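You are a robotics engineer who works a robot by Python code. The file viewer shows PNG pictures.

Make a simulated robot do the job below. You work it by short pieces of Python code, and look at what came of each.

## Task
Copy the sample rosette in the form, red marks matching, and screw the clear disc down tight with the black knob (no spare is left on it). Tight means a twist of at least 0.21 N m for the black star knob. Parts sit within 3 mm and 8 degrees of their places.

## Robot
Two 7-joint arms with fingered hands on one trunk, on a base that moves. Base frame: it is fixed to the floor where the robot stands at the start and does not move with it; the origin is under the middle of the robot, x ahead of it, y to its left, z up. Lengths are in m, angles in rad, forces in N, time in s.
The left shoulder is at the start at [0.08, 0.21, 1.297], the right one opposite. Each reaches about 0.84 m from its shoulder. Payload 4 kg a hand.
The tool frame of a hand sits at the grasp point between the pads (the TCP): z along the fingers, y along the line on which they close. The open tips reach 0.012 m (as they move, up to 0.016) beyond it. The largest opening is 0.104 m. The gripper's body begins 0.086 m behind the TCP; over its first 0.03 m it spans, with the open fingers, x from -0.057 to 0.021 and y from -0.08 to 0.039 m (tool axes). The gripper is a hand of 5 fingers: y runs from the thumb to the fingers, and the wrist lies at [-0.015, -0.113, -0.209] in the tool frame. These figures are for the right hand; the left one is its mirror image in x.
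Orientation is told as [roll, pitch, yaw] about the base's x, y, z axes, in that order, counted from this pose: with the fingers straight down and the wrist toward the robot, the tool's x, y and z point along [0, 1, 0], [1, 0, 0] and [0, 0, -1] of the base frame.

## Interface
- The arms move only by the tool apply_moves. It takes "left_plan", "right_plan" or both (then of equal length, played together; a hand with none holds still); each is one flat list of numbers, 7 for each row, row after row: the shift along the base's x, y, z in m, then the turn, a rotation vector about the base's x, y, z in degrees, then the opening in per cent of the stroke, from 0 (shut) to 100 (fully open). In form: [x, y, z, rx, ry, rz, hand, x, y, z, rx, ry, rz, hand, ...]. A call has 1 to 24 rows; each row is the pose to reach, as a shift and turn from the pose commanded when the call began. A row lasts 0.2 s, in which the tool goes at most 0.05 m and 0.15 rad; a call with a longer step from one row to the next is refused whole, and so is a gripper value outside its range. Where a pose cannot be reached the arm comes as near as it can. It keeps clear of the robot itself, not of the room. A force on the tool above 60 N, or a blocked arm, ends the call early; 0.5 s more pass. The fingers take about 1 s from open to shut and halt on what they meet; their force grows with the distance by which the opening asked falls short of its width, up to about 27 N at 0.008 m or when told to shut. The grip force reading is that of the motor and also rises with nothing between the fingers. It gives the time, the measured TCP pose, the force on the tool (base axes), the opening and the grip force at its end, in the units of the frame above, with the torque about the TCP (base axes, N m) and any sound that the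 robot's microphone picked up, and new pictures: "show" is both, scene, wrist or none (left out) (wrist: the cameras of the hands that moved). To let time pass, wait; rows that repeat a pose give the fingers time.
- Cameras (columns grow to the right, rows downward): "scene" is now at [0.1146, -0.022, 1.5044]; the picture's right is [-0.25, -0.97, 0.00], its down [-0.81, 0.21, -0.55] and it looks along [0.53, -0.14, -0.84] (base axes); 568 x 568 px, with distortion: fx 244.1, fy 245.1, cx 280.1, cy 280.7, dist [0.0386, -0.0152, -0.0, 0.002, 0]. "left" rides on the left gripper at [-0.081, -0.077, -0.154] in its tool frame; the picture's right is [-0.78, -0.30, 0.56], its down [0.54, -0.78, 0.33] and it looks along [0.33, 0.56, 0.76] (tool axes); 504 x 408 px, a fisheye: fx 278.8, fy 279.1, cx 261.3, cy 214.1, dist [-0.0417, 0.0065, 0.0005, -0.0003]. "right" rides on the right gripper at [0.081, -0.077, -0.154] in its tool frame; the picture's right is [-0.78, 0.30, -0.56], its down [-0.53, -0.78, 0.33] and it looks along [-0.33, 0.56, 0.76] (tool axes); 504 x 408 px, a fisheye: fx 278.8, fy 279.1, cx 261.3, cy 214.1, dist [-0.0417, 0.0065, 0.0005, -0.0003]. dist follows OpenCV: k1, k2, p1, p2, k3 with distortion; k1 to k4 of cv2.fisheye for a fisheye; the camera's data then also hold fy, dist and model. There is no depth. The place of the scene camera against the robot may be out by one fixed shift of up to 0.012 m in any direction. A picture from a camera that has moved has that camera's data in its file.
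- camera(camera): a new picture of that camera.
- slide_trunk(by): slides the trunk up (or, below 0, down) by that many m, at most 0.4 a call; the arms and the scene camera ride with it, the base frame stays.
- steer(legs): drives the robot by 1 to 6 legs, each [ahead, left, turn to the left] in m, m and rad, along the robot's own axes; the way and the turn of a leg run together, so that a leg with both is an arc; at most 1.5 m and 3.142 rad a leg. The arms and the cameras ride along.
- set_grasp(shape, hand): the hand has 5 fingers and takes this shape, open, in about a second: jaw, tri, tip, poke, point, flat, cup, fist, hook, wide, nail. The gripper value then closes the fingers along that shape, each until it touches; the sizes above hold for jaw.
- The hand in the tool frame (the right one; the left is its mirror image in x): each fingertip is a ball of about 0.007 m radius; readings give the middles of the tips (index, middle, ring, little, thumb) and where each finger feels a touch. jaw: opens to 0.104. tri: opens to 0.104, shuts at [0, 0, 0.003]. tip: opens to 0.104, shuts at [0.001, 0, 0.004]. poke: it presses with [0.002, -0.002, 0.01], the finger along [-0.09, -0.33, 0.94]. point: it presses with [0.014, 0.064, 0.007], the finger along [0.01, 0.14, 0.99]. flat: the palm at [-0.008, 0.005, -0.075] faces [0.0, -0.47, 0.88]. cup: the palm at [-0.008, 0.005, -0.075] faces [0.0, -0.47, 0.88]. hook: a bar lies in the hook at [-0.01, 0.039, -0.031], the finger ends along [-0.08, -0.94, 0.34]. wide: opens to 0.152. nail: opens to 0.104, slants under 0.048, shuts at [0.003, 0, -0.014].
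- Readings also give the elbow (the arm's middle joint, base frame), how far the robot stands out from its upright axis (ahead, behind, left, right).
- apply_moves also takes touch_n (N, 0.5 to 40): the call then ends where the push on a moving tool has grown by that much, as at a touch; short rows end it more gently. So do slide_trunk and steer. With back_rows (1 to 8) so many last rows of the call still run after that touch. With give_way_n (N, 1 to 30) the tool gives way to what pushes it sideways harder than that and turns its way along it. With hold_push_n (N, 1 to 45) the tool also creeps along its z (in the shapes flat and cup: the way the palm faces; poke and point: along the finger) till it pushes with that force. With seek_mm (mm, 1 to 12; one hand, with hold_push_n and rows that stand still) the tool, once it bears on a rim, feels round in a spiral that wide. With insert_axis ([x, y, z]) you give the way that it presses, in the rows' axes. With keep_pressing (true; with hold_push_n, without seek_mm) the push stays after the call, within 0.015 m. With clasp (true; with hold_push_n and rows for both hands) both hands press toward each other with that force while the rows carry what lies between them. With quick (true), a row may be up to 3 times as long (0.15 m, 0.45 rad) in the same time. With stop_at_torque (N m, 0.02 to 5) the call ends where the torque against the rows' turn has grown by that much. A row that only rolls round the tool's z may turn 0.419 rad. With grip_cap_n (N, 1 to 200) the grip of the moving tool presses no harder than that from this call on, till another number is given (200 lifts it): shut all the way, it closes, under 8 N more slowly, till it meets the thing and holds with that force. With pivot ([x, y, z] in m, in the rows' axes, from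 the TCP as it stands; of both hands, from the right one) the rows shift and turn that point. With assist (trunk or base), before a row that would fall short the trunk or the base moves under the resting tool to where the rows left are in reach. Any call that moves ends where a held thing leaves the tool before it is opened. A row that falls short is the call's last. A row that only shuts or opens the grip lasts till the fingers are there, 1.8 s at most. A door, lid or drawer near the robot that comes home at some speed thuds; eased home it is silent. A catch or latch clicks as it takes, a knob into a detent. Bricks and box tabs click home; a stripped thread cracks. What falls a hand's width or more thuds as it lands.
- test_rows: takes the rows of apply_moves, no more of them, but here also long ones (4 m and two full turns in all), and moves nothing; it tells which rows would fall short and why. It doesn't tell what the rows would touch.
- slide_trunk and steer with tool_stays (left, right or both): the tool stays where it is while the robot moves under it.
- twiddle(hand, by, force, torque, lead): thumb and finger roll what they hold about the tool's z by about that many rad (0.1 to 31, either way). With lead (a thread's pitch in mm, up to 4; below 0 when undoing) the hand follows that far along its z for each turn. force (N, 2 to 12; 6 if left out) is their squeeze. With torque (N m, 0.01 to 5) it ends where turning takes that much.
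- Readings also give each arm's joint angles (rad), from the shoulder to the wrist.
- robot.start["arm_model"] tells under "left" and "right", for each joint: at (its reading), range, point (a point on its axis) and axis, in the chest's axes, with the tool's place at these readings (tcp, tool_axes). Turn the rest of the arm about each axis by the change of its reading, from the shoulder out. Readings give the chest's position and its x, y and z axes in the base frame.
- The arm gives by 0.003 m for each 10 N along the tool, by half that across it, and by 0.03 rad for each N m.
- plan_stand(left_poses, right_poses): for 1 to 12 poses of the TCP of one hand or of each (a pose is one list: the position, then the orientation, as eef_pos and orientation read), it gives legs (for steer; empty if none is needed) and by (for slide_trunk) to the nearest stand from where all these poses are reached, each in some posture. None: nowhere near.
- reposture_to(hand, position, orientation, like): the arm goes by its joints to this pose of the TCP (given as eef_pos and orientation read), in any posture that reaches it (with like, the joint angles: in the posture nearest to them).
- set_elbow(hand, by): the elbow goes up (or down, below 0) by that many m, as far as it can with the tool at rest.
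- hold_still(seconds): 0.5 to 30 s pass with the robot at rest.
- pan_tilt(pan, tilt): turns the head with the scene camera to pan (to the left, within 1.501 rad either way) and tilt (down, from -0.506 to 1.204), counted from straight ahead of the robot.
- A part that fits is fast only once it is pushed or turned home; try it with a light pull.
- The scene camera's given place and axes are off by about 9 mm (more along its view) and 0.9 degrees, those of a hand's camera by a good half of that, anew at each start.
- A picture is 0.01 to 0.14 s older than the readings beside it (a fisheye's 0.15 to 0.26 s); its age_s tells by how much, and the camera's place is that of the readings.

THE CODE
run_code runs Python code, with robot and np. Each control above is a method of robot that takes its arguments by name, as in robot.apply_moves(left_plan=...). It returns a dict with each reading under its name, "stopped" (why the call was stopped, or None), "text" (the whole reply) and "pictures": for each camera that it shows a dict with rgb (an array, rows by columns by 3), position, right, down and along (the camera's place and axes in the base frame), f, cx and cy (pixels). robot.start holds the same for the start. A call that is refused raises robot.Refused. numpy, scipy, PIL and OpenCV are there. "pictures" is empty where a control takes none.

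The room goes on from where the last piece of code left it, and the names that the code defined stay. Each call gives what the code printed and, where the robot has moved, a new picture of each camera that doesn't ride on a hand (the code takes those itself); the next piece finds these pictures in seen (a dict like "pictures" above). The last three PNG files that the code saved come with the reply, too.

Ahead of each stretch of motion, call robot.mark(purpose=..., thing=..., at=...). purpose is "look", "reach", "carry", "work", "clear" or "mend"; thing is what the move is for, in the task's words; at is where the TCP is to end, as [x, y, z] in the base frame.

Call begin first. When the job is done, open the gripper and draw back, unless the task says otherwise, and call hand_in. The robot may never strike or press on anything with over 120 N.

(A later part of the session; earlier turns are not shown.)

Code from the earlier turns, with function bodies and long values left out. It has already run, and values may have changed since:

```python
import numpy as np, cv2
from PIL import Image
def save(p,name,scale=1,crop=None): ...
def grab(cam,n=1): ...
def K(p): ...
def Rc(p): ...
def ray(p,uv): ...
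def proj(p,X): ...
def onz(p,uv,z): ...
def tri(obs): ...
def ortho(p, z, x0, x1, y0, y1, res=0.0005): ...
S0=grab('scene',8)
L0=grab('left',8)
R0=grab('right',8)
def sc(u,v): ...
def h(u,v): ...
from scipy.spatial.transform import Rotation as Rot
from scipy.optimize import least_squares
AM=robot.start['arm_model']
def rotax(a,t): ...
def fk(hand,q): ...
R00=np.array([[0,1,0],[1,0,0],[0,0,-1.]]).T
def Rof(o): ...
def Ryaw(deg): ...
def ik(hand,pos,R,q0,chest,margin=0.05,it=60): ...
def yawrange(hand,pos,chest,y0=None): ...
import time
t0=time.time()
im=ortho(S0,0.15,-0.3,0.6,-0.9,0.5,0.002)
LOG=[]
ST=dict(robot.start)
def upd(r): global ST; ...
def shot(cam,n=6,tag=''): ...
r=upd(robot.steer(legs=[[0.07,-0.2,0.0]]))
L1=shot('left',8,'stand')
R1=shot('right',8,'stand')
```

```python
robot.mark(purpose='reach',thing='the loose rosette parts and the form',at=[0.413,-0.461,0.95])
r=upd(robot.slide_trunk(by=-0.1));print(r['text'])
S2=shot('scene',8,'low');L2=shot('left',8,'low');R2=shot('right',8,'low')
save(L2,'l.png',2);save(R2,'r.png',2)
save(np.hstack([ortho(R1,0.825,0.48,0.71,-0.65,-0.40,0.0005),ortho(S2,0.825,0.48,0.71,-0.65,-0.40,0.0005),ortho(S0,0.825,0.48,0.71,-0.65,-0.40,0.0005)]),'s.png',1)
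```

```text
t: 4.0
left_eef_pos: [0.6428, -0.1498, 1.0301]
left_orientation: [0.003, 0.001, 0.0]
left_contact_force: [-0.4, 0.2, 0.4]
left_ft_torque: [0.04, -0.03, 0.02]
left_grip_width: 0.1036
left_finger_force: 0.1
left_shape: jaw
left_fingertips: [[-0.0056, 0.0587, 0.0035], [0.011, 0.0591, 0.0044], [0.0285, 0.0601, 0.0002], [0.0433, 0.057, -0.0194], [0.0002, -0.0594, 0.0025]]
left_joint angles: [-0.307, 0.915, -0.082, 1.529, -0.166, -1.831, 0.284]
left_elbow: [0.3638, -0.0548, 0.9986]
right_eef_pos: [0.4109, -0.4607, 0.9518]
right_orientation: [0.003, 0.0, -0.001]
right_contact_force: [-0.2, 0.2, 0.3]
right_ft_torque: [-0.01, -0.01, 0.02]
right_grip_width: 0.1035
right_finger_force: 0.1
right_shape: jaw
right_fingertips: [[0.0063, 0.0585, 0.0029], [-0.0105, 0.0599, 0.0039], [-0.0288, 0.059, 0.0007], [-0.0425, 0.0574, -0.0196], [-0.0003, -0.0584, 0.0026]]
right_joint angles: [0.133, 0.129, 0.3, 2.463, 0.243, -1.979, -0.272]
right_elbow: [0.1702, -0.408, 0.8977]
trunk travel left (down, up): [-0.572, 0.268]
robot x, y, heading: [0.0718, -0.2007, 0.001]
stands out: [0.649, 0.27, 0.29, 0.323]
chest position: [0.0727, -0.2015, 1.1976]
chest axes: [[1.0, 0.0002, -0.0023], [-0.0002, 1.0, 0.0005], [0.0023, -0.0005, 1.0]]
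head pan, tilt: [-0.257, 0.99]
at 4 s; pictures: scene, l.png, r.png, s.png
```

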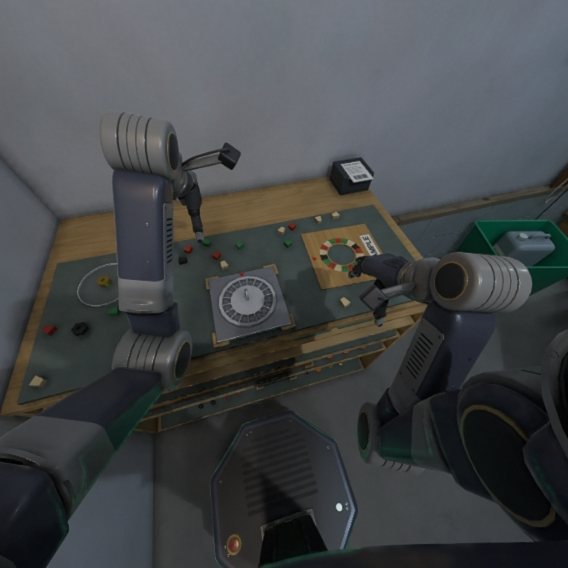

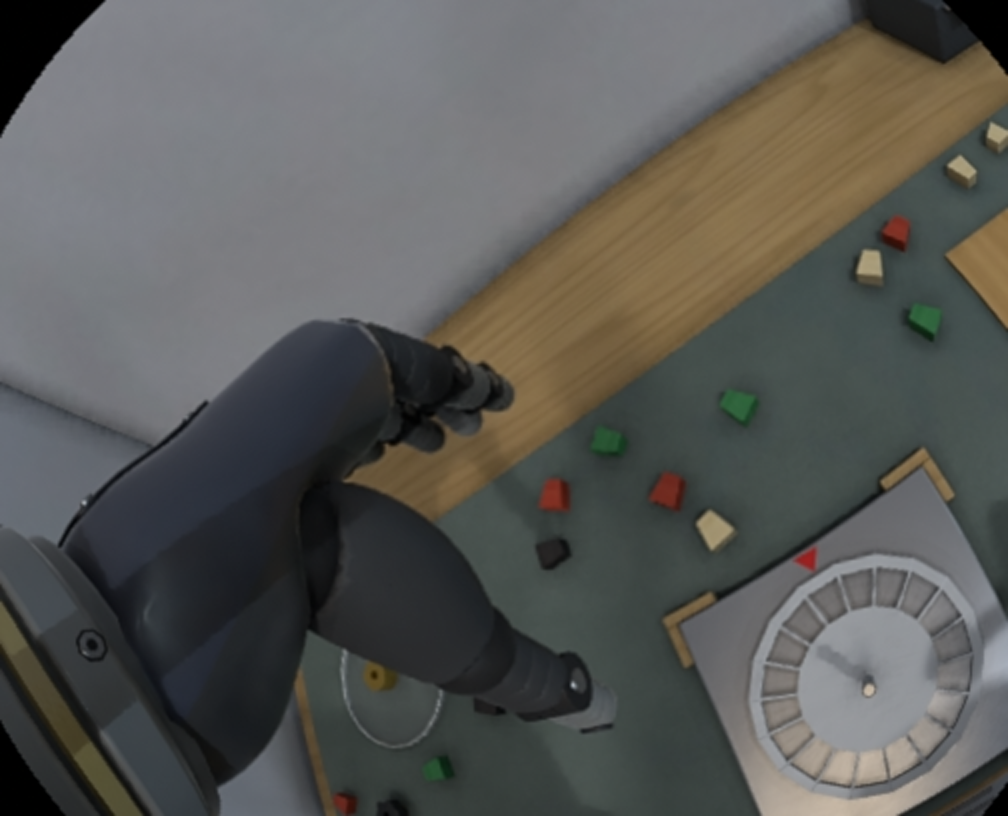

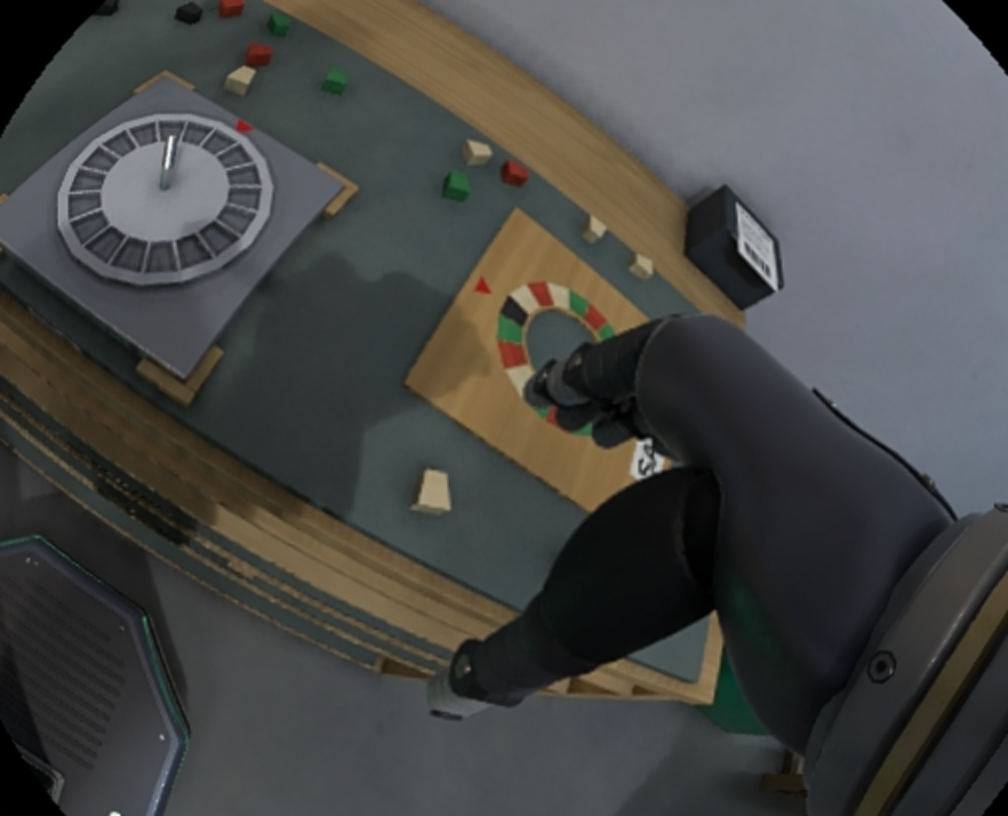

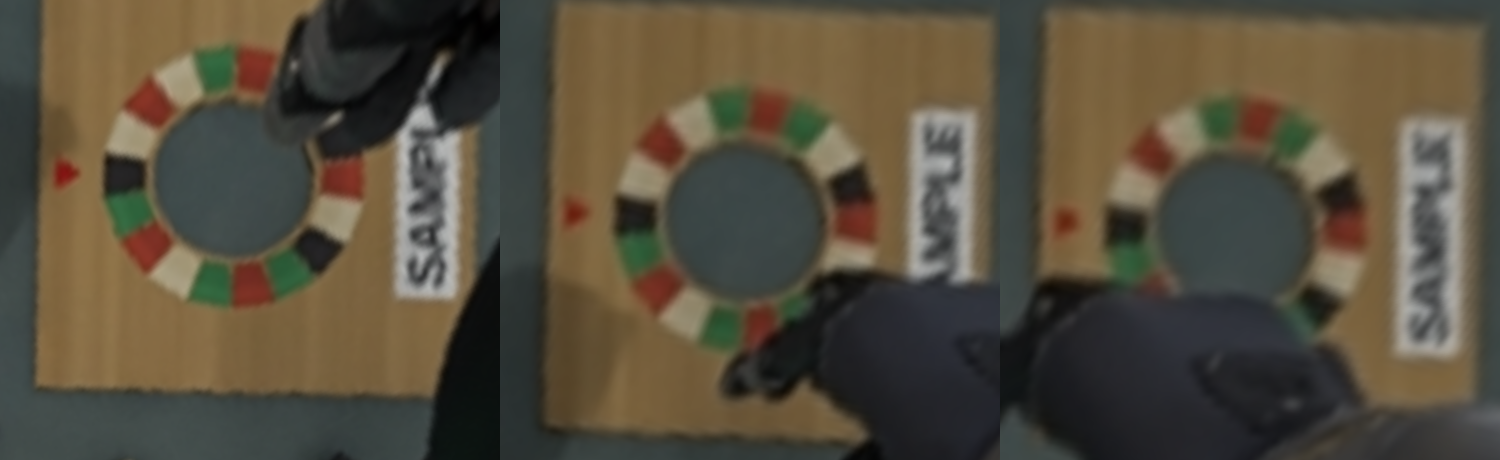

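```python
PAT='K G R C G R G K C R K C G R G C R C'.split()
L2=shot('left',24,'low');R2=shot('right',24,'low')
save(R2,'r.png',8,(10,30,190,170));save(L2,'l.png',8,(350,260,504,408));save(R2,'s.png',14,(190,215,245,270))
```

```text
at 4 s; pictures: r.png, l.png, s.png
```

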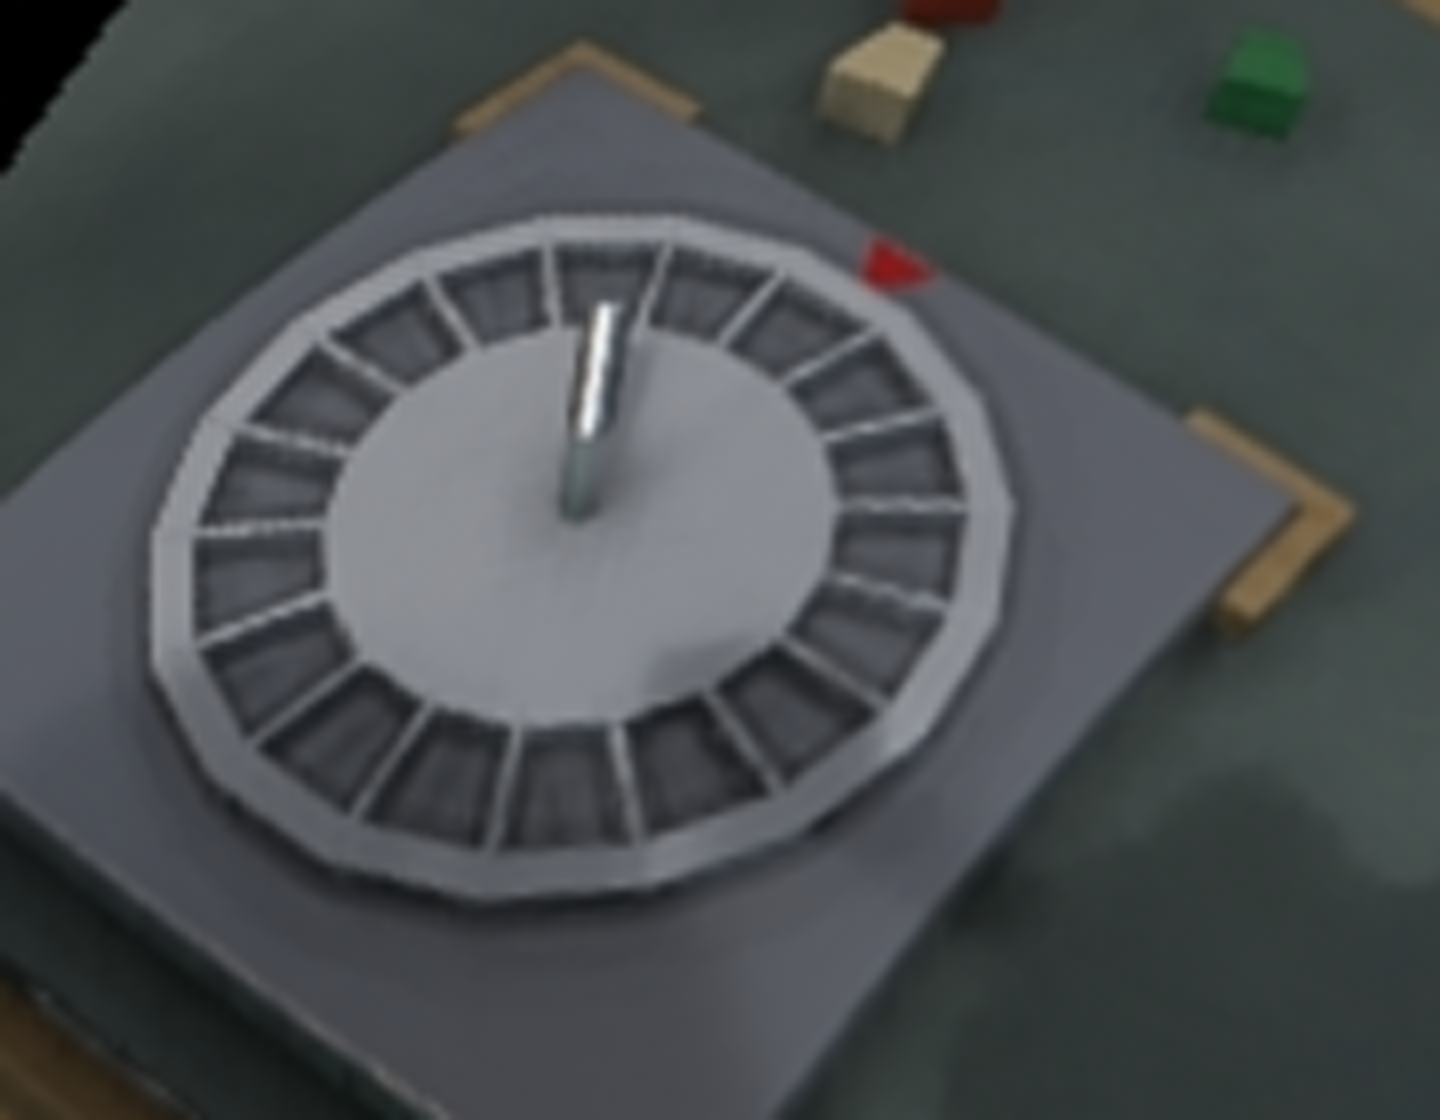

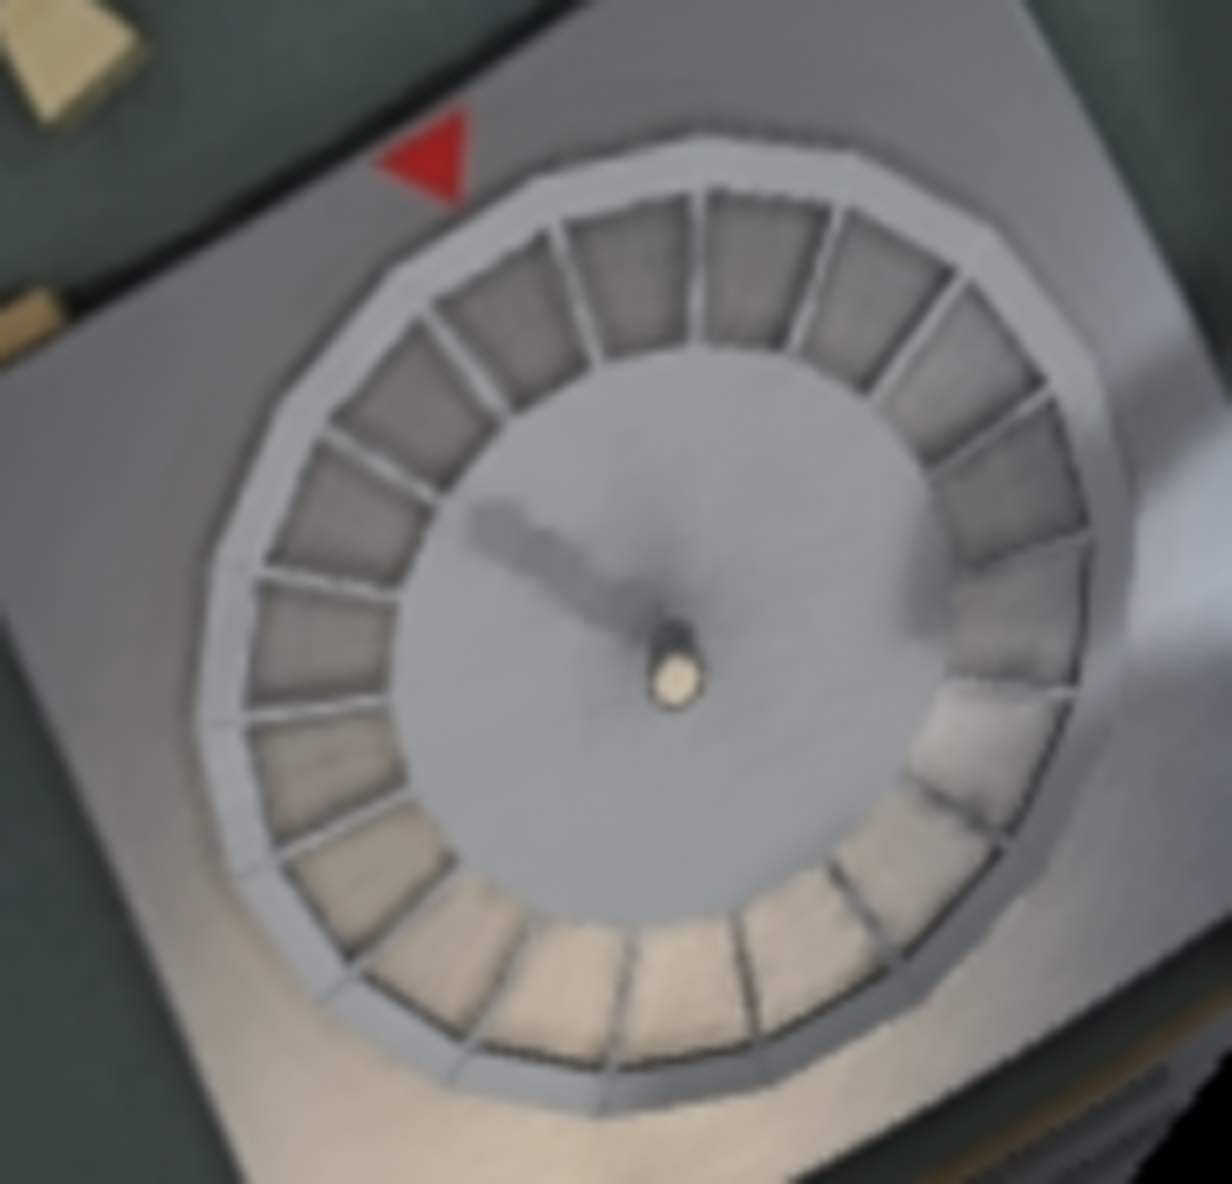

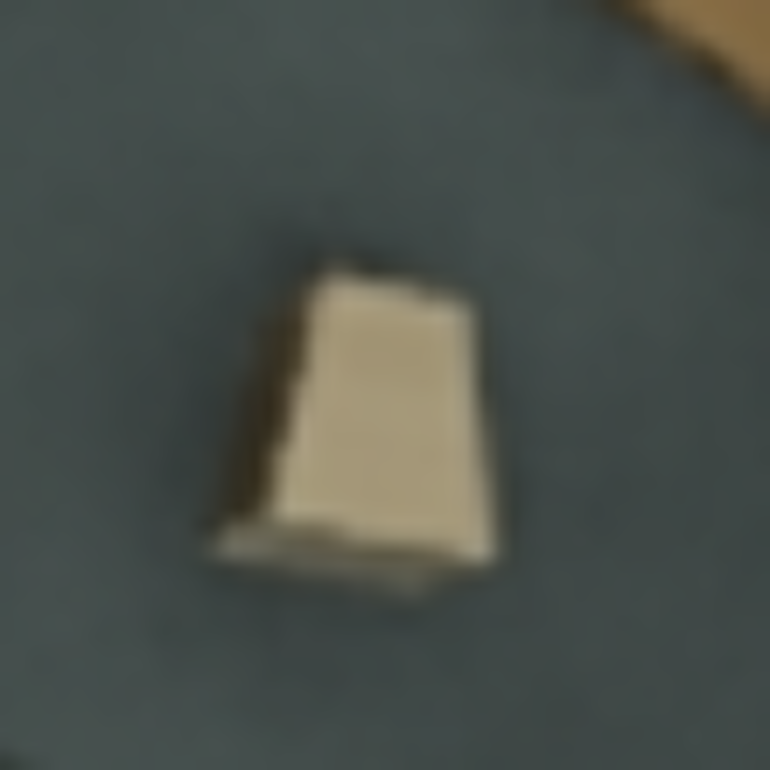

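```python
from scipy.special import ndtr
from scipy.ndimage import map_coordinates, gaussian_filter
def Rz(t): return np.array([[np.cos(t),-np.sin(t),0],[np.sin(t),np.cos(t),0],[0,0,1.]])
DIM=dict(L=0.019,wi=0.013,wo=0.0197,H=0.013)
def wverts(d=None):
    d=d or DIM;L,wi,wo,H=d['L'],d['wi'],d['wo'],d['H']
    b=np.array([[L/2,-wo/2],[L/2,wo/2],[-L/2,wi/2],[-L/2,-wi/2]])
    return np.r_[np.c_[b,np.zeros(4)],np.c_[b,np.full(4,H)]]
FACES=[[4,5,6,7],[0,1,5,4],[1,2,6,5],[2,3,7,6],[3,0,4,7]]
def cover(poly,G,sig):
    a=0.5*np.sum(poly[:,0]*np.roll(poly[:,1],-1)-poly[:,1]*np.roll(poly[:,0],-1));s=np.sign(a)
    c=np.ones(len(G))
    for i in range(len(poly)):
        e=poly[(i+1)%len(poly)]-poly[i];n=s*np.array([-e[1],e[0]])/(np.linalg.norm(e)+1e-9)
        c*=ndtr((G-poly[i])@n/sig)
    return c
YCC=np.array([[0.299,0.587,0.114],[-0.169*.8,-0.331*.8,0.5*.8],[0.5*.8,-0.419*.8,-0.081*.8]])
class Patch:
    def __init__(s,p,V,pad=5,mask=None):
        uv=proj(p,V);H,W=p['rgb'].shape[:2]
        hull=cv2.convexHull(uv.astype(np.float32)).reshape(-1,2)
        m=np.zeros((H,W),np.uint8);cv2.fillPoly(m,[np.round(hull).astype(np.int32)],1)
        m=cv2.dilate(m,cv2.getStructuringElement(cv2.MORPH_ELLIPSE,(2*pad+1,2*pad+1)))>0
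        if mask is not None: m&=~mask
        v,u=np.nonzero(m);s.G=np.c_[u,v].astype(float);s.Y=p['rgb'][v,u].astype(float)@YCC.T;s.p=p;s.c=uv.mean(0);s.sz=np.ptp(uv,axis=0).max()
    def res(s,V,sig=0.65,ret=False,ao=True):
        p=s.p;uv=proj(p,V);cen=V.mean(0)
        hull=cv2.convexHull(uv.astype(np.float32),returnPoints=False).ravel()
        sil=cover(uv[hull],s.G,sig);cs=[]
        for f in FACES:
            n=np.cross(V[f[1]]-V[f[0]],V[f[2]]-V[f[1]])
            if n@(p['position']-V[f[0]])>0: cs.append(cover(uv[f],s.G,sig))
        cs=np.array(cs).T;cs=cs/(cs.sum(1,keepdims=True)+1e-9)*sil[:,None]
        bg=1-sil;g=(s.G-s.c)/s.sz
        cols=[cs,bg[:,None],bg[:,None]*g]
        if ao: cols.append((bg*cover(uv[:4],s.G,s.sz*0.2))[:,None])
        A=np.hstack(cols);co=np.linalg.solve(A.T@A+1e-3*np.eye(A.shape[1]),A.T@s.Y)
        r=(A@co-s.Y)
        return (r,co) if ret else r.ravel()
def Vof(x,y,z,th,d=None): return wverts(d)@Rz(th).T+[x,y,z]
def fitpart(p,x,y,z,th=None,mask=None,pad=4):
    best=None
    ths=np.radians(np.arange(0,360,30)) if th is None else [th]
    for rep in range(2):
        P=Patch(p,np.vstack([Vof(x,y,z,t) for t in (ths if len(ths)==1 else np.radians([0,45,90,135,180,270]))]),pad+(2 if rep==0 and th is None else 0),mask)
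        rs=[]
        for t in ths:
            r=least_squares(lambda a:P.res(Vof(x+a[0]*1e-3,y+a[1]*1e-3,z,t+a[2]*0.1)),[0,0,0],diff_step=None,max_nfev=25,loss='soft_l1',f_scale=8)
            rs.append((np.sqrt(2*r.cost/r.fun.size),x+r.x[0]*1e-3,y+r.x[1]*1e-3,t+r.x[2]*0.1))
        rs.sort();c,x,y,t=rs[0]
        if rep==0: alt=[q[0] for q in rs if abs((q[3]-t+np.pi)%(2*np.pi)-np.pi)>0.4];alt=min(alt)/c if alt else 0
        ths=[t]
    return x,y,(t+np.pi)%(2*np.pi)-np.pi,c,alt
def drawV(im,p,V,off,scale,col=(0,255,255)):
    uv=(proj(p,V)-off+0.5)*scale-0.5
    for f in FACES:
        n=np.cross(V[f[1]]-V[f[0]],V[f[2]]-V[f[1]])
        if n@(p['position']-V[f[0]])>0: cv2.polylines(im,[np.round(uv[f]*16).astype(np.int32)],True,col,1,cv2.LINE_AA,4)
def tile(p,V,half=16,size=200,txt='',gain=1.4):
    c=np.round(proj(p,V).mean(0)).astype(int);off=c-half
    im=cv2.copyMakeBorder(p['rgb'],200,200,200,200,cv2.BORDER_CONSTANT)[off[1]+200:off[1]+200+2*half,off[0]+200:off[0]+200+2*half]
    im=cv2.resize(np.clip(im*float(gain),0,255).astype(np.uint8),(size,size),interpolation=cv2.INTER_CUBIC);drawV(im,p,V,off,size/(2*half))
    cv2.putText(im,txt,(3,13),0,0.45,(255,255,255),1);return im
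def sheet(ts,name,n=7):
    while len(ts)%n: ts.append(np.zeros_like(ts[0]))
    Image.fromarray(np.vstack([np.hstack(ts[i:i+n]) for i in range(0,len(ts),n)])).save(name)
# hand-read pixel centres (in the 2x pictures)
CL={
 'L0':(L0,{'G1':(793,299),'R1':(755,343),'K1':(761,387),'R2':(850,331),'C1':(892,353),'G2':(889,269),'K2':(713,477),'K3':(715,528),'G3':(658,613),'R3':(745,689),'G4':(799,680),'C2':(962,183),'R4':(975,161)}),
 'L1':(L1,{'G1':(655,474),'R1':(610,519),'K1':(609,567),'R2':(706,517),'C1':(745,549),'G2':(764,447),'C2':(875,331),'R4':(899,299),'G5':(918,378),'C3':(957,241),'C4':(990,208),'G3':(507,754),'R5':(413,792)}),
 'L2':(L2,{'G1':(608,441),'R1':(555,495),'K1':(553,553),'R2':(667,491),'C1':(715,530),'G2':(739,406),'C2':(870,267),'R4':(896,233),'G5':(924,321),'C3':(962,171),'G3':(438,768)}),
 'R0':(R0,{'G1':(424,160),'R1':(378,139),'K1':(346,145),'R2':(419,199),'C1':(415,229),'G2':(483,226),'K2':(265,129),'K3':(226,139),'G3':(147,127),'R3':(106,203),'G4':(129,236),'C2':(588,288),'R4':(615,302),'G5':(582,322),'R5':(57,83)}),
 'R1':(R1,{'G1':(251,97),'R1':(207,81),'K1':(170,90),'R2':(232,132),'C1':(216,161),'G2':(300,155),'K2':(95,83),'K3':(57,97),'C2':(427,215),'R4':(461,232),'G5':(405,251),'C3':(536,279),'C4':(581,311),'C5':(375,523),'K4':(493,583)}),
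 'R2':(R2,{'G1':(279,24),'R2':(259,55),'C1':(240,80),'G2':(335,81),'C2':(477,152),'R4':(514,173),'G5':(456,185),'C3':(595,229),'C4':(642,266),'C5':(432,491)})}
for k in sorted({k for v in CL.values() for k in v[1]}):
    for nm in ('L','R'):
        o=[(p,h(*d[k])) for n,(p,d) in CL.items() if k in d and n[0]==nm]
        if len(o)>1: X,e=tri(o);print(k,nm,X.round(4),np.abs(e).max())
```

```text
C1 L [ 0.6683 -0.1783  0.8294] 0.5
C1 R [ 0.6725 -0.1622  0.8165] 1.0
C2 L [ 0.765  -0.379   0.8308] 0.4
C2 R [ 0.7758 -0.365   0.813 ] 1.4
C3 L [ 0.7943 -0.5249  0.8171] 0.2
C3 R [ 0.7774 -0.4978  0.8284] 0.3
C4 R [ 0.7809 -0.5587  0.8292] 0.1
C5 R [ 0.4602 -0.4596  0.8399] 0.1
G1 L [ 0.7725 -0.1363  0.8255] 0.6
G1 R [ 0.7764 -0.1189  0.8152] 0.9
G2 L [ 0.7367 -0.234   0.828 ] 0.9
G2 R [ 0.7419 -0.2189  0.8149] 1.0
G3 L [0.5868 0.1167 0.818 ] 0.3
G5 L [ 0.7135 -0.3911  0.8104] 0.3
G5 R [ 0.7138 -0.3702  0.8153] 1.2
K1 L [ 0.7167 -0.0599  0.8238] 0.7
K1 R [ 0.7179 -0.0434  0.8173] 0.5
K2 R [0.6681 0.0329 0.8202] 0.4
K3 R [0.6285 0.0531 0.8181] 0.6
R1 L [ 0.7576 -0.0792  0.8246] 0.4
R1 R [ 0.7585 -0.0624  0.8168] 0.3
R2 L [ 0.7114 -0.1602  0.8261] 0.4
R2 R [ 0.7169 -0.1449  0.8146] 1.2
R4 L [ 0.7766 -0.4191  0.8302] 0.9
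R4 R [ 0.7856 -0.4051  0.8136] 1.1
at 4 s; pictures: none, as the robot has not moved
```

```python
OBS=[]  # part observations: (picture, name, pixel of mid-height centre, yaw)
ts=[]
for n,(p,d) in CL.items():
    for k,uv in d.items():
        X=onz(p,[h(*uv)],0.825)[0]
        x,y,t,c,alt=fitpart(p,X[0],X[1],0.8185)
        OBS.append(dict(p=p,n=n,k=k,uv=proj(p,[x,y,0.8185+DIM['H']/2])[0],th=t,c=c,alt=alt,xy=(x,y)))
OBS.sort(key=lambda o:o['k'])
for o in OBS: ts.append(tile(o['p'],Vof(*o['xy'],0.8185,o['th']),14,130,'%s %s %d'%(o['k'],o['n'],np.degrees(o['th']))))
sheet(ts,'s.png',11)
```

```text
at 4 s; pictures: s.png
```

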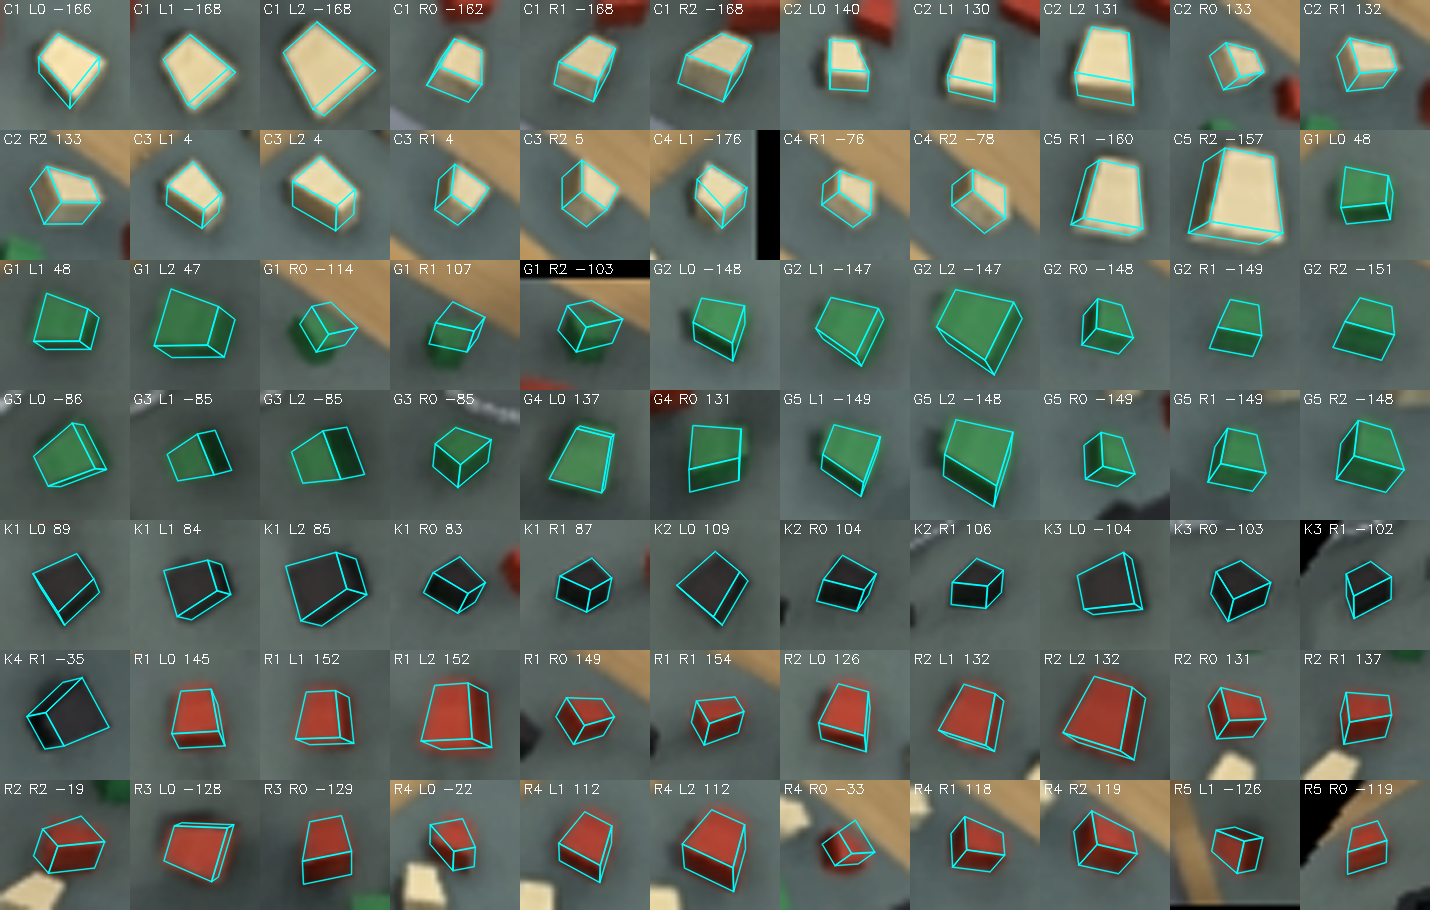

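```python
FORM=dict(cx=0.53,cy=-0.22,psi=0.0,z=0.835,ai=0.043,ao=0.064,ar=0.072)
def form_samples(F):
    """points on the wall tops: (kind,k,frac); returns 3D points and outward normals"""
    S=[]
    for k in range(18):
        for kind in ('ai','ao','ar'):
            S.append((kind,k,0.0))
        for f in (0.3,0.7): S.append(('div',k,f))
    return S
FS=form_samples(FORM)
def form_pts(F,S):
    P=[];N=[];T=[]
    for kind,k,f in S:
        if kind=='div':
            a=F['psi']+np.radians(20*k+10);r=(F['ai']+(F['ao']-F['ai'])*f)/np.cos(np.radians(10))
            u=np.array([np.cos(a),np.sin(a),0]);n=np.array([-u[1],u[0],0]);t=u*0.0035
        else:
            a=F['psi']+np.radians(20*k);r=F[kind];u=np.array([np.cos(a),np.sin(a),0]);n=-u if kind=='ao' else u;t=np.array([-u[1],u[0],0])*r*0.11
        P.append(np.array([F['cx'],F['cy'],F['z']])+u*r);N.append(n);T.append(t)
    return np.array(P),np.array(N),np.array(T)
def form_meas(p,F,rng=2.5,mask=None,skip=()):
    g=p['rgb'].astype(float)@YCC[0];P,N,T=form_pts(F,FS);H,W=g.shape
    sat=np.ptp(p['rgb'].astype(float),axis=2)
    uv=proj(p,P);tv=proj(p,P+T)-uv;nv=proj(p,P+N*1e-3)-uv
    out=[];s=np.arange(-rng-2,rng+2.01,0.125)
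    for i,S in enumerate(FS):
        if (S[0],S[1]) in skip: continue
        t=tv[i];n=np.array([-t[1],t[0]])/np.linalg.norm(t);n*=np.sign(n@nv[i])
        Q=uv[i]+s[:,None,None]*n+np.linspace(-1,1,9)[None,:,None]*t
        if Q.min()<2 or Q[...,0].max()>W-3 or Q[...,1].max()>H-3: continue
        if p['model']!='radial' and np.hypot(*(uv[i]-[252,204]))>280: continue
        qi=np.round(Q).astype(int)
        if mask is not None and mask[qi[...,1],qi[...,0]].any(): continue
        pr=map_coordinates(g,[Q[...,1],Q[...,0]],order=3,prefilter=False).mean(1)
        if S[0]=='div': d=-gaussian_filter(pr,5,order=2)*64
        else: d=-gaussian_filter(pr,2.5,order=1)*8
        ok=np.abs(s)<=rng;j=np.argmax(np.where(ok,d,-1e9))
        if abs(s[j])>=rng-0.13 or d[j]<(5 if S[0]=='div' else 7): continue
        dj=0.5*(d[j-1]-d[j+1])/(d[j-1]-2*d[j]+d[j+1])
        out.append((S,uv[i]+n*(s[j]+dj*0.125),n))
    return out
def form_res(p,F,M):
    P,_,_=form_pts(F,[m[0] for m in M]);uv=proj(p,P)
    return np.einsum('ij,ij->i',uv-np.array([m[1] for m in M]),np.array([m[2] for m in M]))
def form_fit(p,F,keys=('cx','cy','psi'),rngs=(3,2,1.5),mask=None,skip=()):
    F=dict(F)
    for rg in rngs:
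        M=form_meas(p,F,rg,mask,skip)
        def mk(a): G=dict(F);G.update({k:F[k]+v*(1e-2 if k=='psi' else 1e-3) for k,v in zip(keys,a)});return G
        r=least_squares(lambda a:form_res(p,mk(a),M),np.zeros(len(keys)),loss='cauchy',f_scale=0.35);F=mk(r.x)
    return F,M,np.median(np.abs(r.fun))
def form_draw(p,F,M=None,size=500):
    a=F['psi']+np.radians(20*np.arange(18)+10);u=np.c_[np.cos(a),np.sin(a),0*a]/np.cos(np.radians(10));c=np.array([F['cx'],F['cy'],F['z']])
    rings=[proj(p,c+u*F[k]) for k in('ai','ao','ar')];lo=np.floor(rings[2].min(0)).astype(int)-4;n=int(np.ptp(rings[2],axis=0).max())+9
    im=cv2.copyMakeBorder(p['rgb'],400,400,400,400,cv2.BORDER_CONSTANT)[lo[1]+400:lo[1]+400+n,lo[0]+400:lo[0]+400+n];im=cv2.resize(im,(size,size),interpolation=cv2.INTER_CUBIC)
    f=lambda q:np.round(((q-lo+.5)*size/n-.5)*16).astype(np.int32)
    for q in rings: cv2.polylines(im,[f(q)],True,(0,255,255),1,cv2.LINE_AA,4)
    for i in range(18): cv2.line(im,tuple(map(int,f(rings[0][i]))),tuple(map(int,f(rings[1][i]))),(0,255,255),1,cv2.LINE_AA,4)
    for m in M or []: cv2.circle(im,tuple(map(int,f(m[1]))),32,(255,0,0),-1,cv2.LINE_AA,4)
    return im
FC={'L1':(L1,h(866,665)),'L2':(L2,(350+672/8,260+632/8)),'R0':(R0,(110+530/6,90+503/6)),'R1':(R1,h(157,274)),'R2':(R2,(10+578/8,30+510/8))}
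ts=[];FM={}
for n,(p,uv) in FC.items():
    X=onz(p,[uv],0.835)[0];best=None
    for ps in (-0.03,0.02,0.07):
        F=dict(FORM,cx=X[0],cy=X[1],psi=ps);F,M,e=form_fit(p,F,('cx','cy','psi','ai','ao','ar'))
        if best is None or len(M)>len(best[1]): best=(F,M,e)
    F,M,e=best;FM[n]=M;print(n,{k:round(v,4) for k,v in F.items()},len(M),round(e,2));ts.append(form_draw(p,F,M))
sheet(ts,'s.png',3)
```

```text
L1 {'cx': np.float64(0.5312), 'cy': np.float64(-0.2257), 'psi': np.float64(0.0232), 'z': 0.835, 'ai': np.float64(0.0448), 'ao': np.float64(0.0682), 'ar': np.float64(0.0755)} 52 0.11
L2 {'cx': np.float64(0.5309), 'cy': np.float64(-0.2252), 'psi': np.float64(0.0229), 'z': 0.835, 'ai': np.float64(0.0445), 'ao': np.float64(0.0677), 'ar': np.float64(0.075)} 65 0.11
R0 {'cx': np.float64(0.5291), 'cy': np.float64(-0.2098), 'psi': np.float64(0.0281), 'z': 0.835, 'ai': np.float64(0.0437), 'ao': np.float64(0.0658), 'ar': np.float64(0.0734)} 90 0.11
R1 {'cx': np.float64(0.5284), 'cy': np.float64(-0.2148), 'psi': np.float64(0.0292), 'z': 0.835, 'ai': np.float64(0.0437), 'ao': np.float64(0.066), 'ar': np.float64(0.0735)} 90 0.07
R2 {'cx': np.float64(0.5301), 'cy': np.float64(-0.2174), 'psi': np.float64(0.0268), 'z': 0.835, 'ai': np.float64(0.0436), 'ao': np.float64(0.0657), 'ar': np.float64(0.0732)} 90 0.05
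at 4 s; pictures: s.png
```

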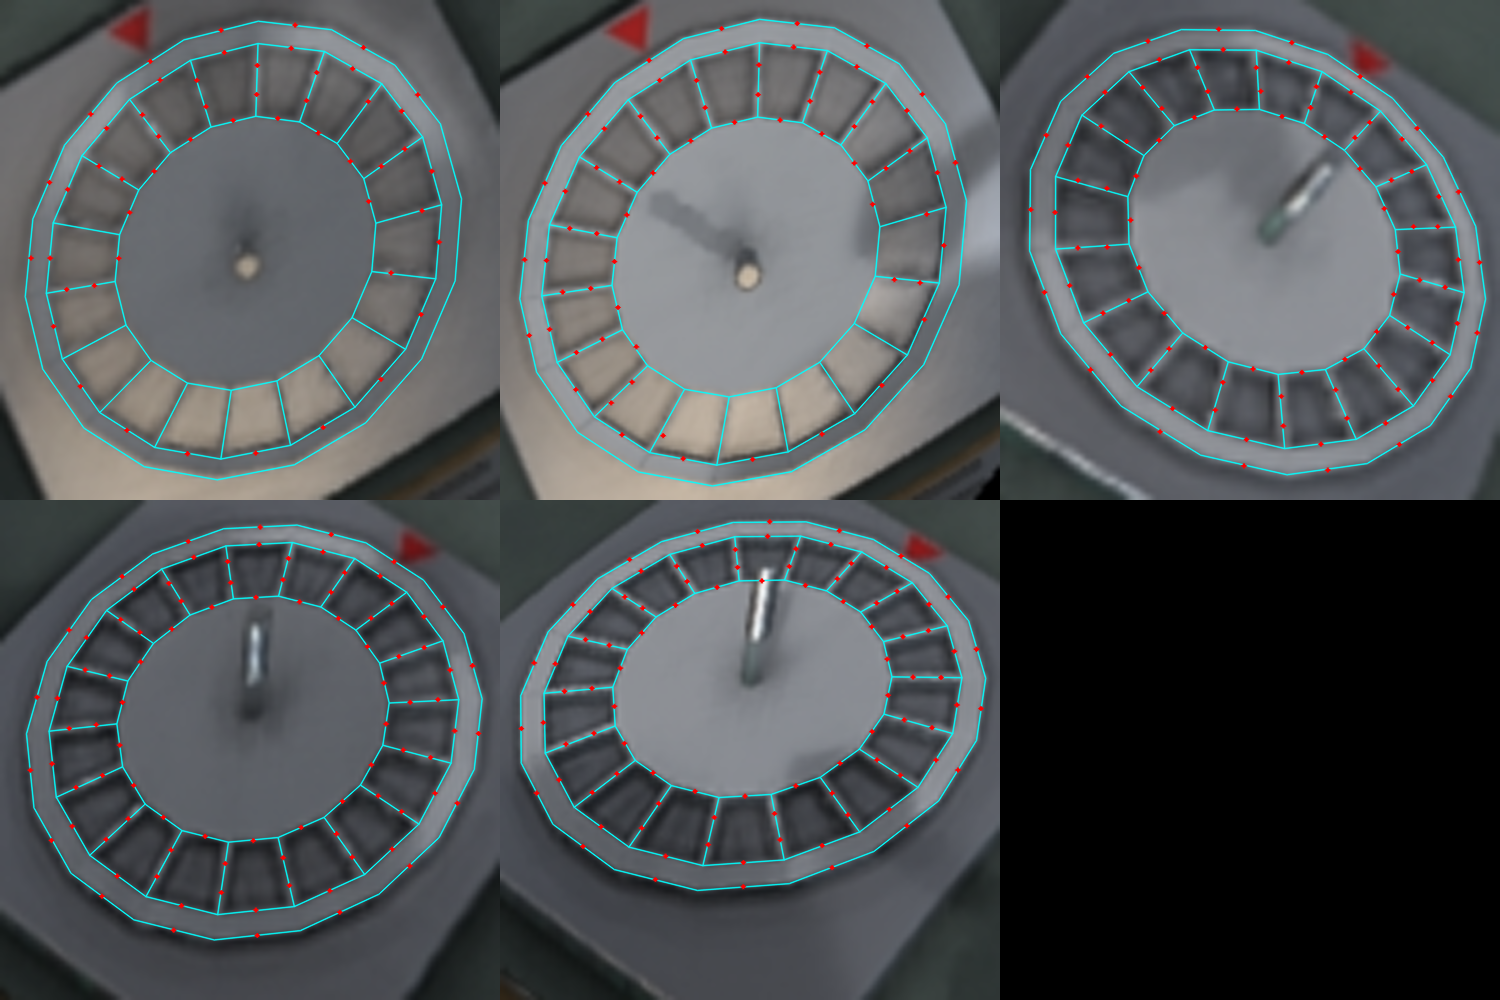

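```python
np.set_printoptions(precision=4,suppress=True,linewidth=160)
for p in LOG:
    c=p['cam']
    if c=='scene': continue
    st=p['st'];R=Rof(st[c+'_orientation']);t=np.array(st[c+'_eef_pos'])
    print(c,p['tag'],p['position'],R.T@(p['position']-t),R.T@p['along'],R.T@p['right'])
    pp,RR,_,_=fk(c,st[c+'_joint angles']);print('    fk-tcp',np.array(st['chest axes']).T@pp+st['chest position']-t)
print(type(ST['left_eef_pos']),ST['left_eef_pos'],ST['left_orientation'])
```

```text
left start [ 0.4945 -0.0298  1.283 ] [-0.0814 -0.0795 -0.1531] [0.3334 0.5553 0.7619] [-0.7761 -0.2971  0.5562]
    fk-tcp [-0.0035  0.0001  0.0003]
right start [ 0.2638 -0.1777  1.2057] [ 0.0817 -0.0776 -0.1555] [-0.3339  0.5548  0.7621] [-0.7767  0.296  -0.556 ]
    fk-tcp [-0.0032  0.0012  0.0022]
left stand [ 0.5664 -0.2312  1.2832] [-0.0811 -0.0772 -0.1546] [0.3322 0.5551 0.7626] [-0.7766 -0.2979  0.5551]
    fk-tcp [-0.0021  0.0011  0.0022]
right stand [ 0.3348 -0.3803  1.2051] [ 0.0808 -0.0784 -0.1533] [-0.3343  0.5543  0.7622] [-0.7757  0.2973 -0.5566]
    fk-tcp [-0.0039  0.0009  0.0012]
left low [ 0.5662 -0.231   1.183 ] [-0.0807 -0.0768 -0.1531] [0.3322 0.5547 0.7629] [-0.7777 -0.2965  0.5544]
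    fk-tcp [-0.0028  0.0009  0.0017]
right low [ 0.3353 -0.3798  1.106 ] [ 0.0813 -0.0757 -0.154 ] [-0.3369  0.5556  0.7601] [-0.7746  0.2953 -0.5592]
    fk-tcp [-0.003   0.0002  0.0021]
left low [ 0.5662 -0.231   1.183 ] [-0.0807 -0.0768 -0.1531] [0.3322 0.5547 0.7629] [-0.7777 -0.2965  0.5544]
    fk-tcp [-0.0028  0.0009  0.0017]
right low [ 0.3353 -0.3798  1.106 ] [ 0.0813 -0.0757 -0.154 ] [-0.3369  0.5556  0.7601] [-0.7746  0.2953 -0.5592]
    fk-tcp [-0.003   0.0002  0.0021]
<class 'list'> [0.6428, -0.1498, 1.0301] [0.003, 0.001, 0.0]
at 4 s; pictures: none, as the robot has not moved
```

```python
def orth(R): u,_,vt=np.linalg.svd(R);return u@vt
def rv(v): return Rot.from_rotvec(v).as_matrix()
NOM={}
for c,s in (('right',1),('left',-1)):
    rt=np.array([-0.7762,0.2967*s,-0.5562*s]);al=np.array([-0.3337*s,0.555,0.762]);dn=np.cross(al,rt)
    NOM[c]=(orth(np.array([rt,dn,al]).T),np.array([0.0812*s,-0.0773,-0.154]))
MD={'left':np.zeros(6),'right':np.zeros(6)}
def fused(p):
    if 'T' not in p:
        c=p['cam'];st=p['st'];R1_=Rof(st[c+'_orientation']);t1=np.array(st[c+'_eef_pos'])
        R2_=Rc(p)@NOM[c][0].T;R=orth(R1_+R2_);t2=p['position']-R@NOM[c][1]
        p['T']=(R,(t1+t2)/2)
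    return p['T']
def mount(c,md=None):
    md=MD[c] if md is None else md
    return rv(md[3:])@NOM[c][0],NOM[c][1]+md[:3]
def camat(p,R,t,md=None):
    Rm,tm=mount(p['cam'],md);RR=R@Rm;q=dict(p);q['position']=t+R@tm;q['right'],q['down'],q['along']=RR.T;q['Rc']=RR;q['Tc']=(R,t);return q
def cal(p,j=None,md=None):
    R,t=fused(p);j=p.get('j',np.zeros(6)) if j is None else j
    return camat(p,rv(j[3:])@R,t+j[:3],md)
_Rc=Rc
def Rc(p): return p['Rc'] if 'Rc' in p else _Rc(p)
# use the averaged pictures that the fits were made on
PIC={n:v[0] for n,v in CL.items()}
BF=[(FC[n][0],M) for n,M in FM.items()]
BP=[(o['p'],o['k'],o['uv'],0.25) for o in OBS if (o['k'],o['n']) not in {('G1','R0'),('G1','R1'),('G1','R2'),('R2','R2'),('R4','L0'),('R4','R0'),('C4','L1'),('C2','L0'),('K3','R1')}]
PARTS={}
for o in OBS: PARTS.setdefault(o['k'],dict(xy=np.array(o['xy'])))
G=dict(zt=0.8185);FORM.update(cx=0.53,cy=-0.22,psi=0.025,ai=0.044,ao=0.066,ar=0.0735)
EXTRA=[]
from scipy.sparse import lil_matrix
def bundle(verbose=True):
    pics=[]
    for p in [b[0] for b in BF]+[b[0] for b in BP]:
        if not any(p is q for q in pics): pics.append(p)
    pi={id(p):i for i,p in enumerate(pics)};names=sorted({b[1] for b in BP});fk_=['cx','cy','psi','z','ai','ao','ar']
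    x0=np.r_[MD['left'],MD['right'],[FORM[k] for k in fk_],G['zt'],np.concatenate([PARTS[k]['xy'] for k in names]),np.concatenate([p.get('j',np.zeros(6)) for p in pics])]*1e3
    o1=20;o2=o1+2*len(names)
    bp=[[b for b in BP if b[0] is p] for p in pics];bf=[[b[1] for b in BF if b[0] is p] for p in pics]
    def un(x):
        x=x*1e-3;return {'left':x[:6],'right':x[6:12]},dict(zip(fk_,x[12:19])),x[19],dict(zip(names,x[o1:o2].reshape(-1,2))),x[o2:].reshape(-1,6)
    def blocks(x):
        md,F,zt,xy,J=un(x);out=[]
        for i,p in enumerate(pics):
            q=cal(p,J[i],md[p['cam']]);r=[J[i]/np.array([.00055]*3+[.0009]*3)]
            for M in bf[i]:
                e=form_res(q,F,M)/0.25;r.append(np.sign(e)*np.sqrt(2*(np.sqrt(1+e*e)-1)))
            if bp[i]:
                e=((proj(q,[np.r_[xy[b[1]],zt+DIM['H']/2] for b in bp[i]])-np.array([b[2] for b in bp[i]]))/np.array([b[3] for b in bp[i]])[:,None]).ravel();r.append(np.sign(e)*np.sqrt(2*(np.sqrt(1+e*e)-1)))
            out.append(np.concatenate(r))
        out.append(np.concatenate([np.r_[md['left'],md['right']]/np.array(([.003]*3+[.006]*3)*2)]+[np.atleast_1d(f(md,F,zt)) for f in EXTRA]))
        return out
    b0=blocks(x0);n=sum(map(len,b0));x=x0.copy();st=np.cumsum([0]+[len(b) for b in b0])
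    for it in range(7):
        r0=np.concatenate(blocks(x));Jm=np.zeros((n,len(x)))
        for k in range(o2):
            d=np.zeros(len(x));d[k]=1e-3;Jm[:,k]=(np.concatenate(blocks(x+d))-r0)/1e-3
        for k in range(6):
            d=np.zeros(len(x));d[o2+k::6]=1e-3;dr=(np.concatenate(blocks(x+d))-r0)/1e-3
            for i in range(len(pics)): Jm[st[i]:st[i+1],o2+6*i+k]=dr[st[i]:st[i+1]]
        dx=-np.linalg.solve(Jm.T@Jm+1e-6*np.eye(len(x)),Jm.T@r0)
        for a in (1,0.5,0.25,0.1):
            if np.sum(np.concatenate(blocks(x+a*dx))**2)<r0@r0: x=x+a*dx;break
        if np.abs(a*dx).max()<0.02: break
    sd=np.sqrt(np.diag(np.linalg.inv(Jm.T@Jm+1e-6*np.eye(len(x)))))
    md,F,zt,xy,J=un(x);MD.update(md);FORM.update(F);G['zt']=zt
    for k in names: PARTS[k]['xy']=xy[k]
    for i,p in enumerate(pics): p['j']=J[i]
    if verbose:
        print('rms',np.sqrt(np.mean(r0**2)),'it',it);print('left',x[:6].round(1),sd[:6].round(1));print('right',x[6:12].round(1),sd[6:12].round(1));print('form',x[12:20].round(2),sd[12:20].round(2));print('jitter rms',np.sqrt((J**2).mean(0))*1e3)
t0=time.time();bundle();bundle();print(time.time()-t0)
for k,v in PARTS.items(): print(k,v['xy'])
```

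```text
rms 1.2892745417862663 it 6
left [ 2.8  3.6  4.4 -0.  13.1 -0.8] [2.2 2.2 2.2 2.5 2.  2.3]
right [-2.1 -2.7 -4.4 -5.2 -6.   9.2] [2.2 2.2 2.2 1.5 1.3 2.3]
form [ 534.75 -217.06   22.01  831.39   44.74   67.71   75.29  813.83] [2.23 2.21 2.34 2.31 0.12 0.18 0.2  2.35]
jitter rms [0.2449 0.3507 0.314  0.2235 0.2788 0.2398]
rms 0.6591038883716384 it 6
left [ 3.4  2.8  4.3 -2.9 12.1 -0.5] [2.2 2.2 2.2 2.2 1.7 2.3]
right [-2.2 -1.5 -4.3 -4.8 -4.6  7.8] [2.2 2.2 2.2 1.4 1.1 2.2]
form [ 535.19 -216.87   22.4   832.17   44.66   67.57   75.15  814.83] [2.22 2.19 2.28 2.3  0.12 0.17 0.18 2.34]
jitter rms [0.3132 0.3495 0.3054 0.2989 0.2785 0.2634]
17.222347021102905
C1 [ 0.6753 -0.1687]
C2 [ 0.7725 -0.3727]
C3 [ 0.7912 -0.5074]
C4 [ 0.8063 -0.5786]
C5 [ 0.469  -0.4686]
G1 [ 0.7751 -0.1277]
G2 [ 0.7419 -0.2248]
G3 [0.5893 0.1246]
G4 [0.4827 0.0361]
G5 [ 0.7119 -0.376 ]
K1 [ 0.7219 -0.051 ]
K2 [0.6744 0.0274]
K3 [0.6328 0.0488]
K4 [ 0.4708 -0.5787]
R1 [ 0.7626 -0.07  ]
R2 [ 0.7161 -0.1525]
R3 [0.4964 0.0804]
R4 [ 0.7819 -0.4119]
R5 [0.5764 0.2723]
at 4 s; pictures: none, as the robot has not moved
```

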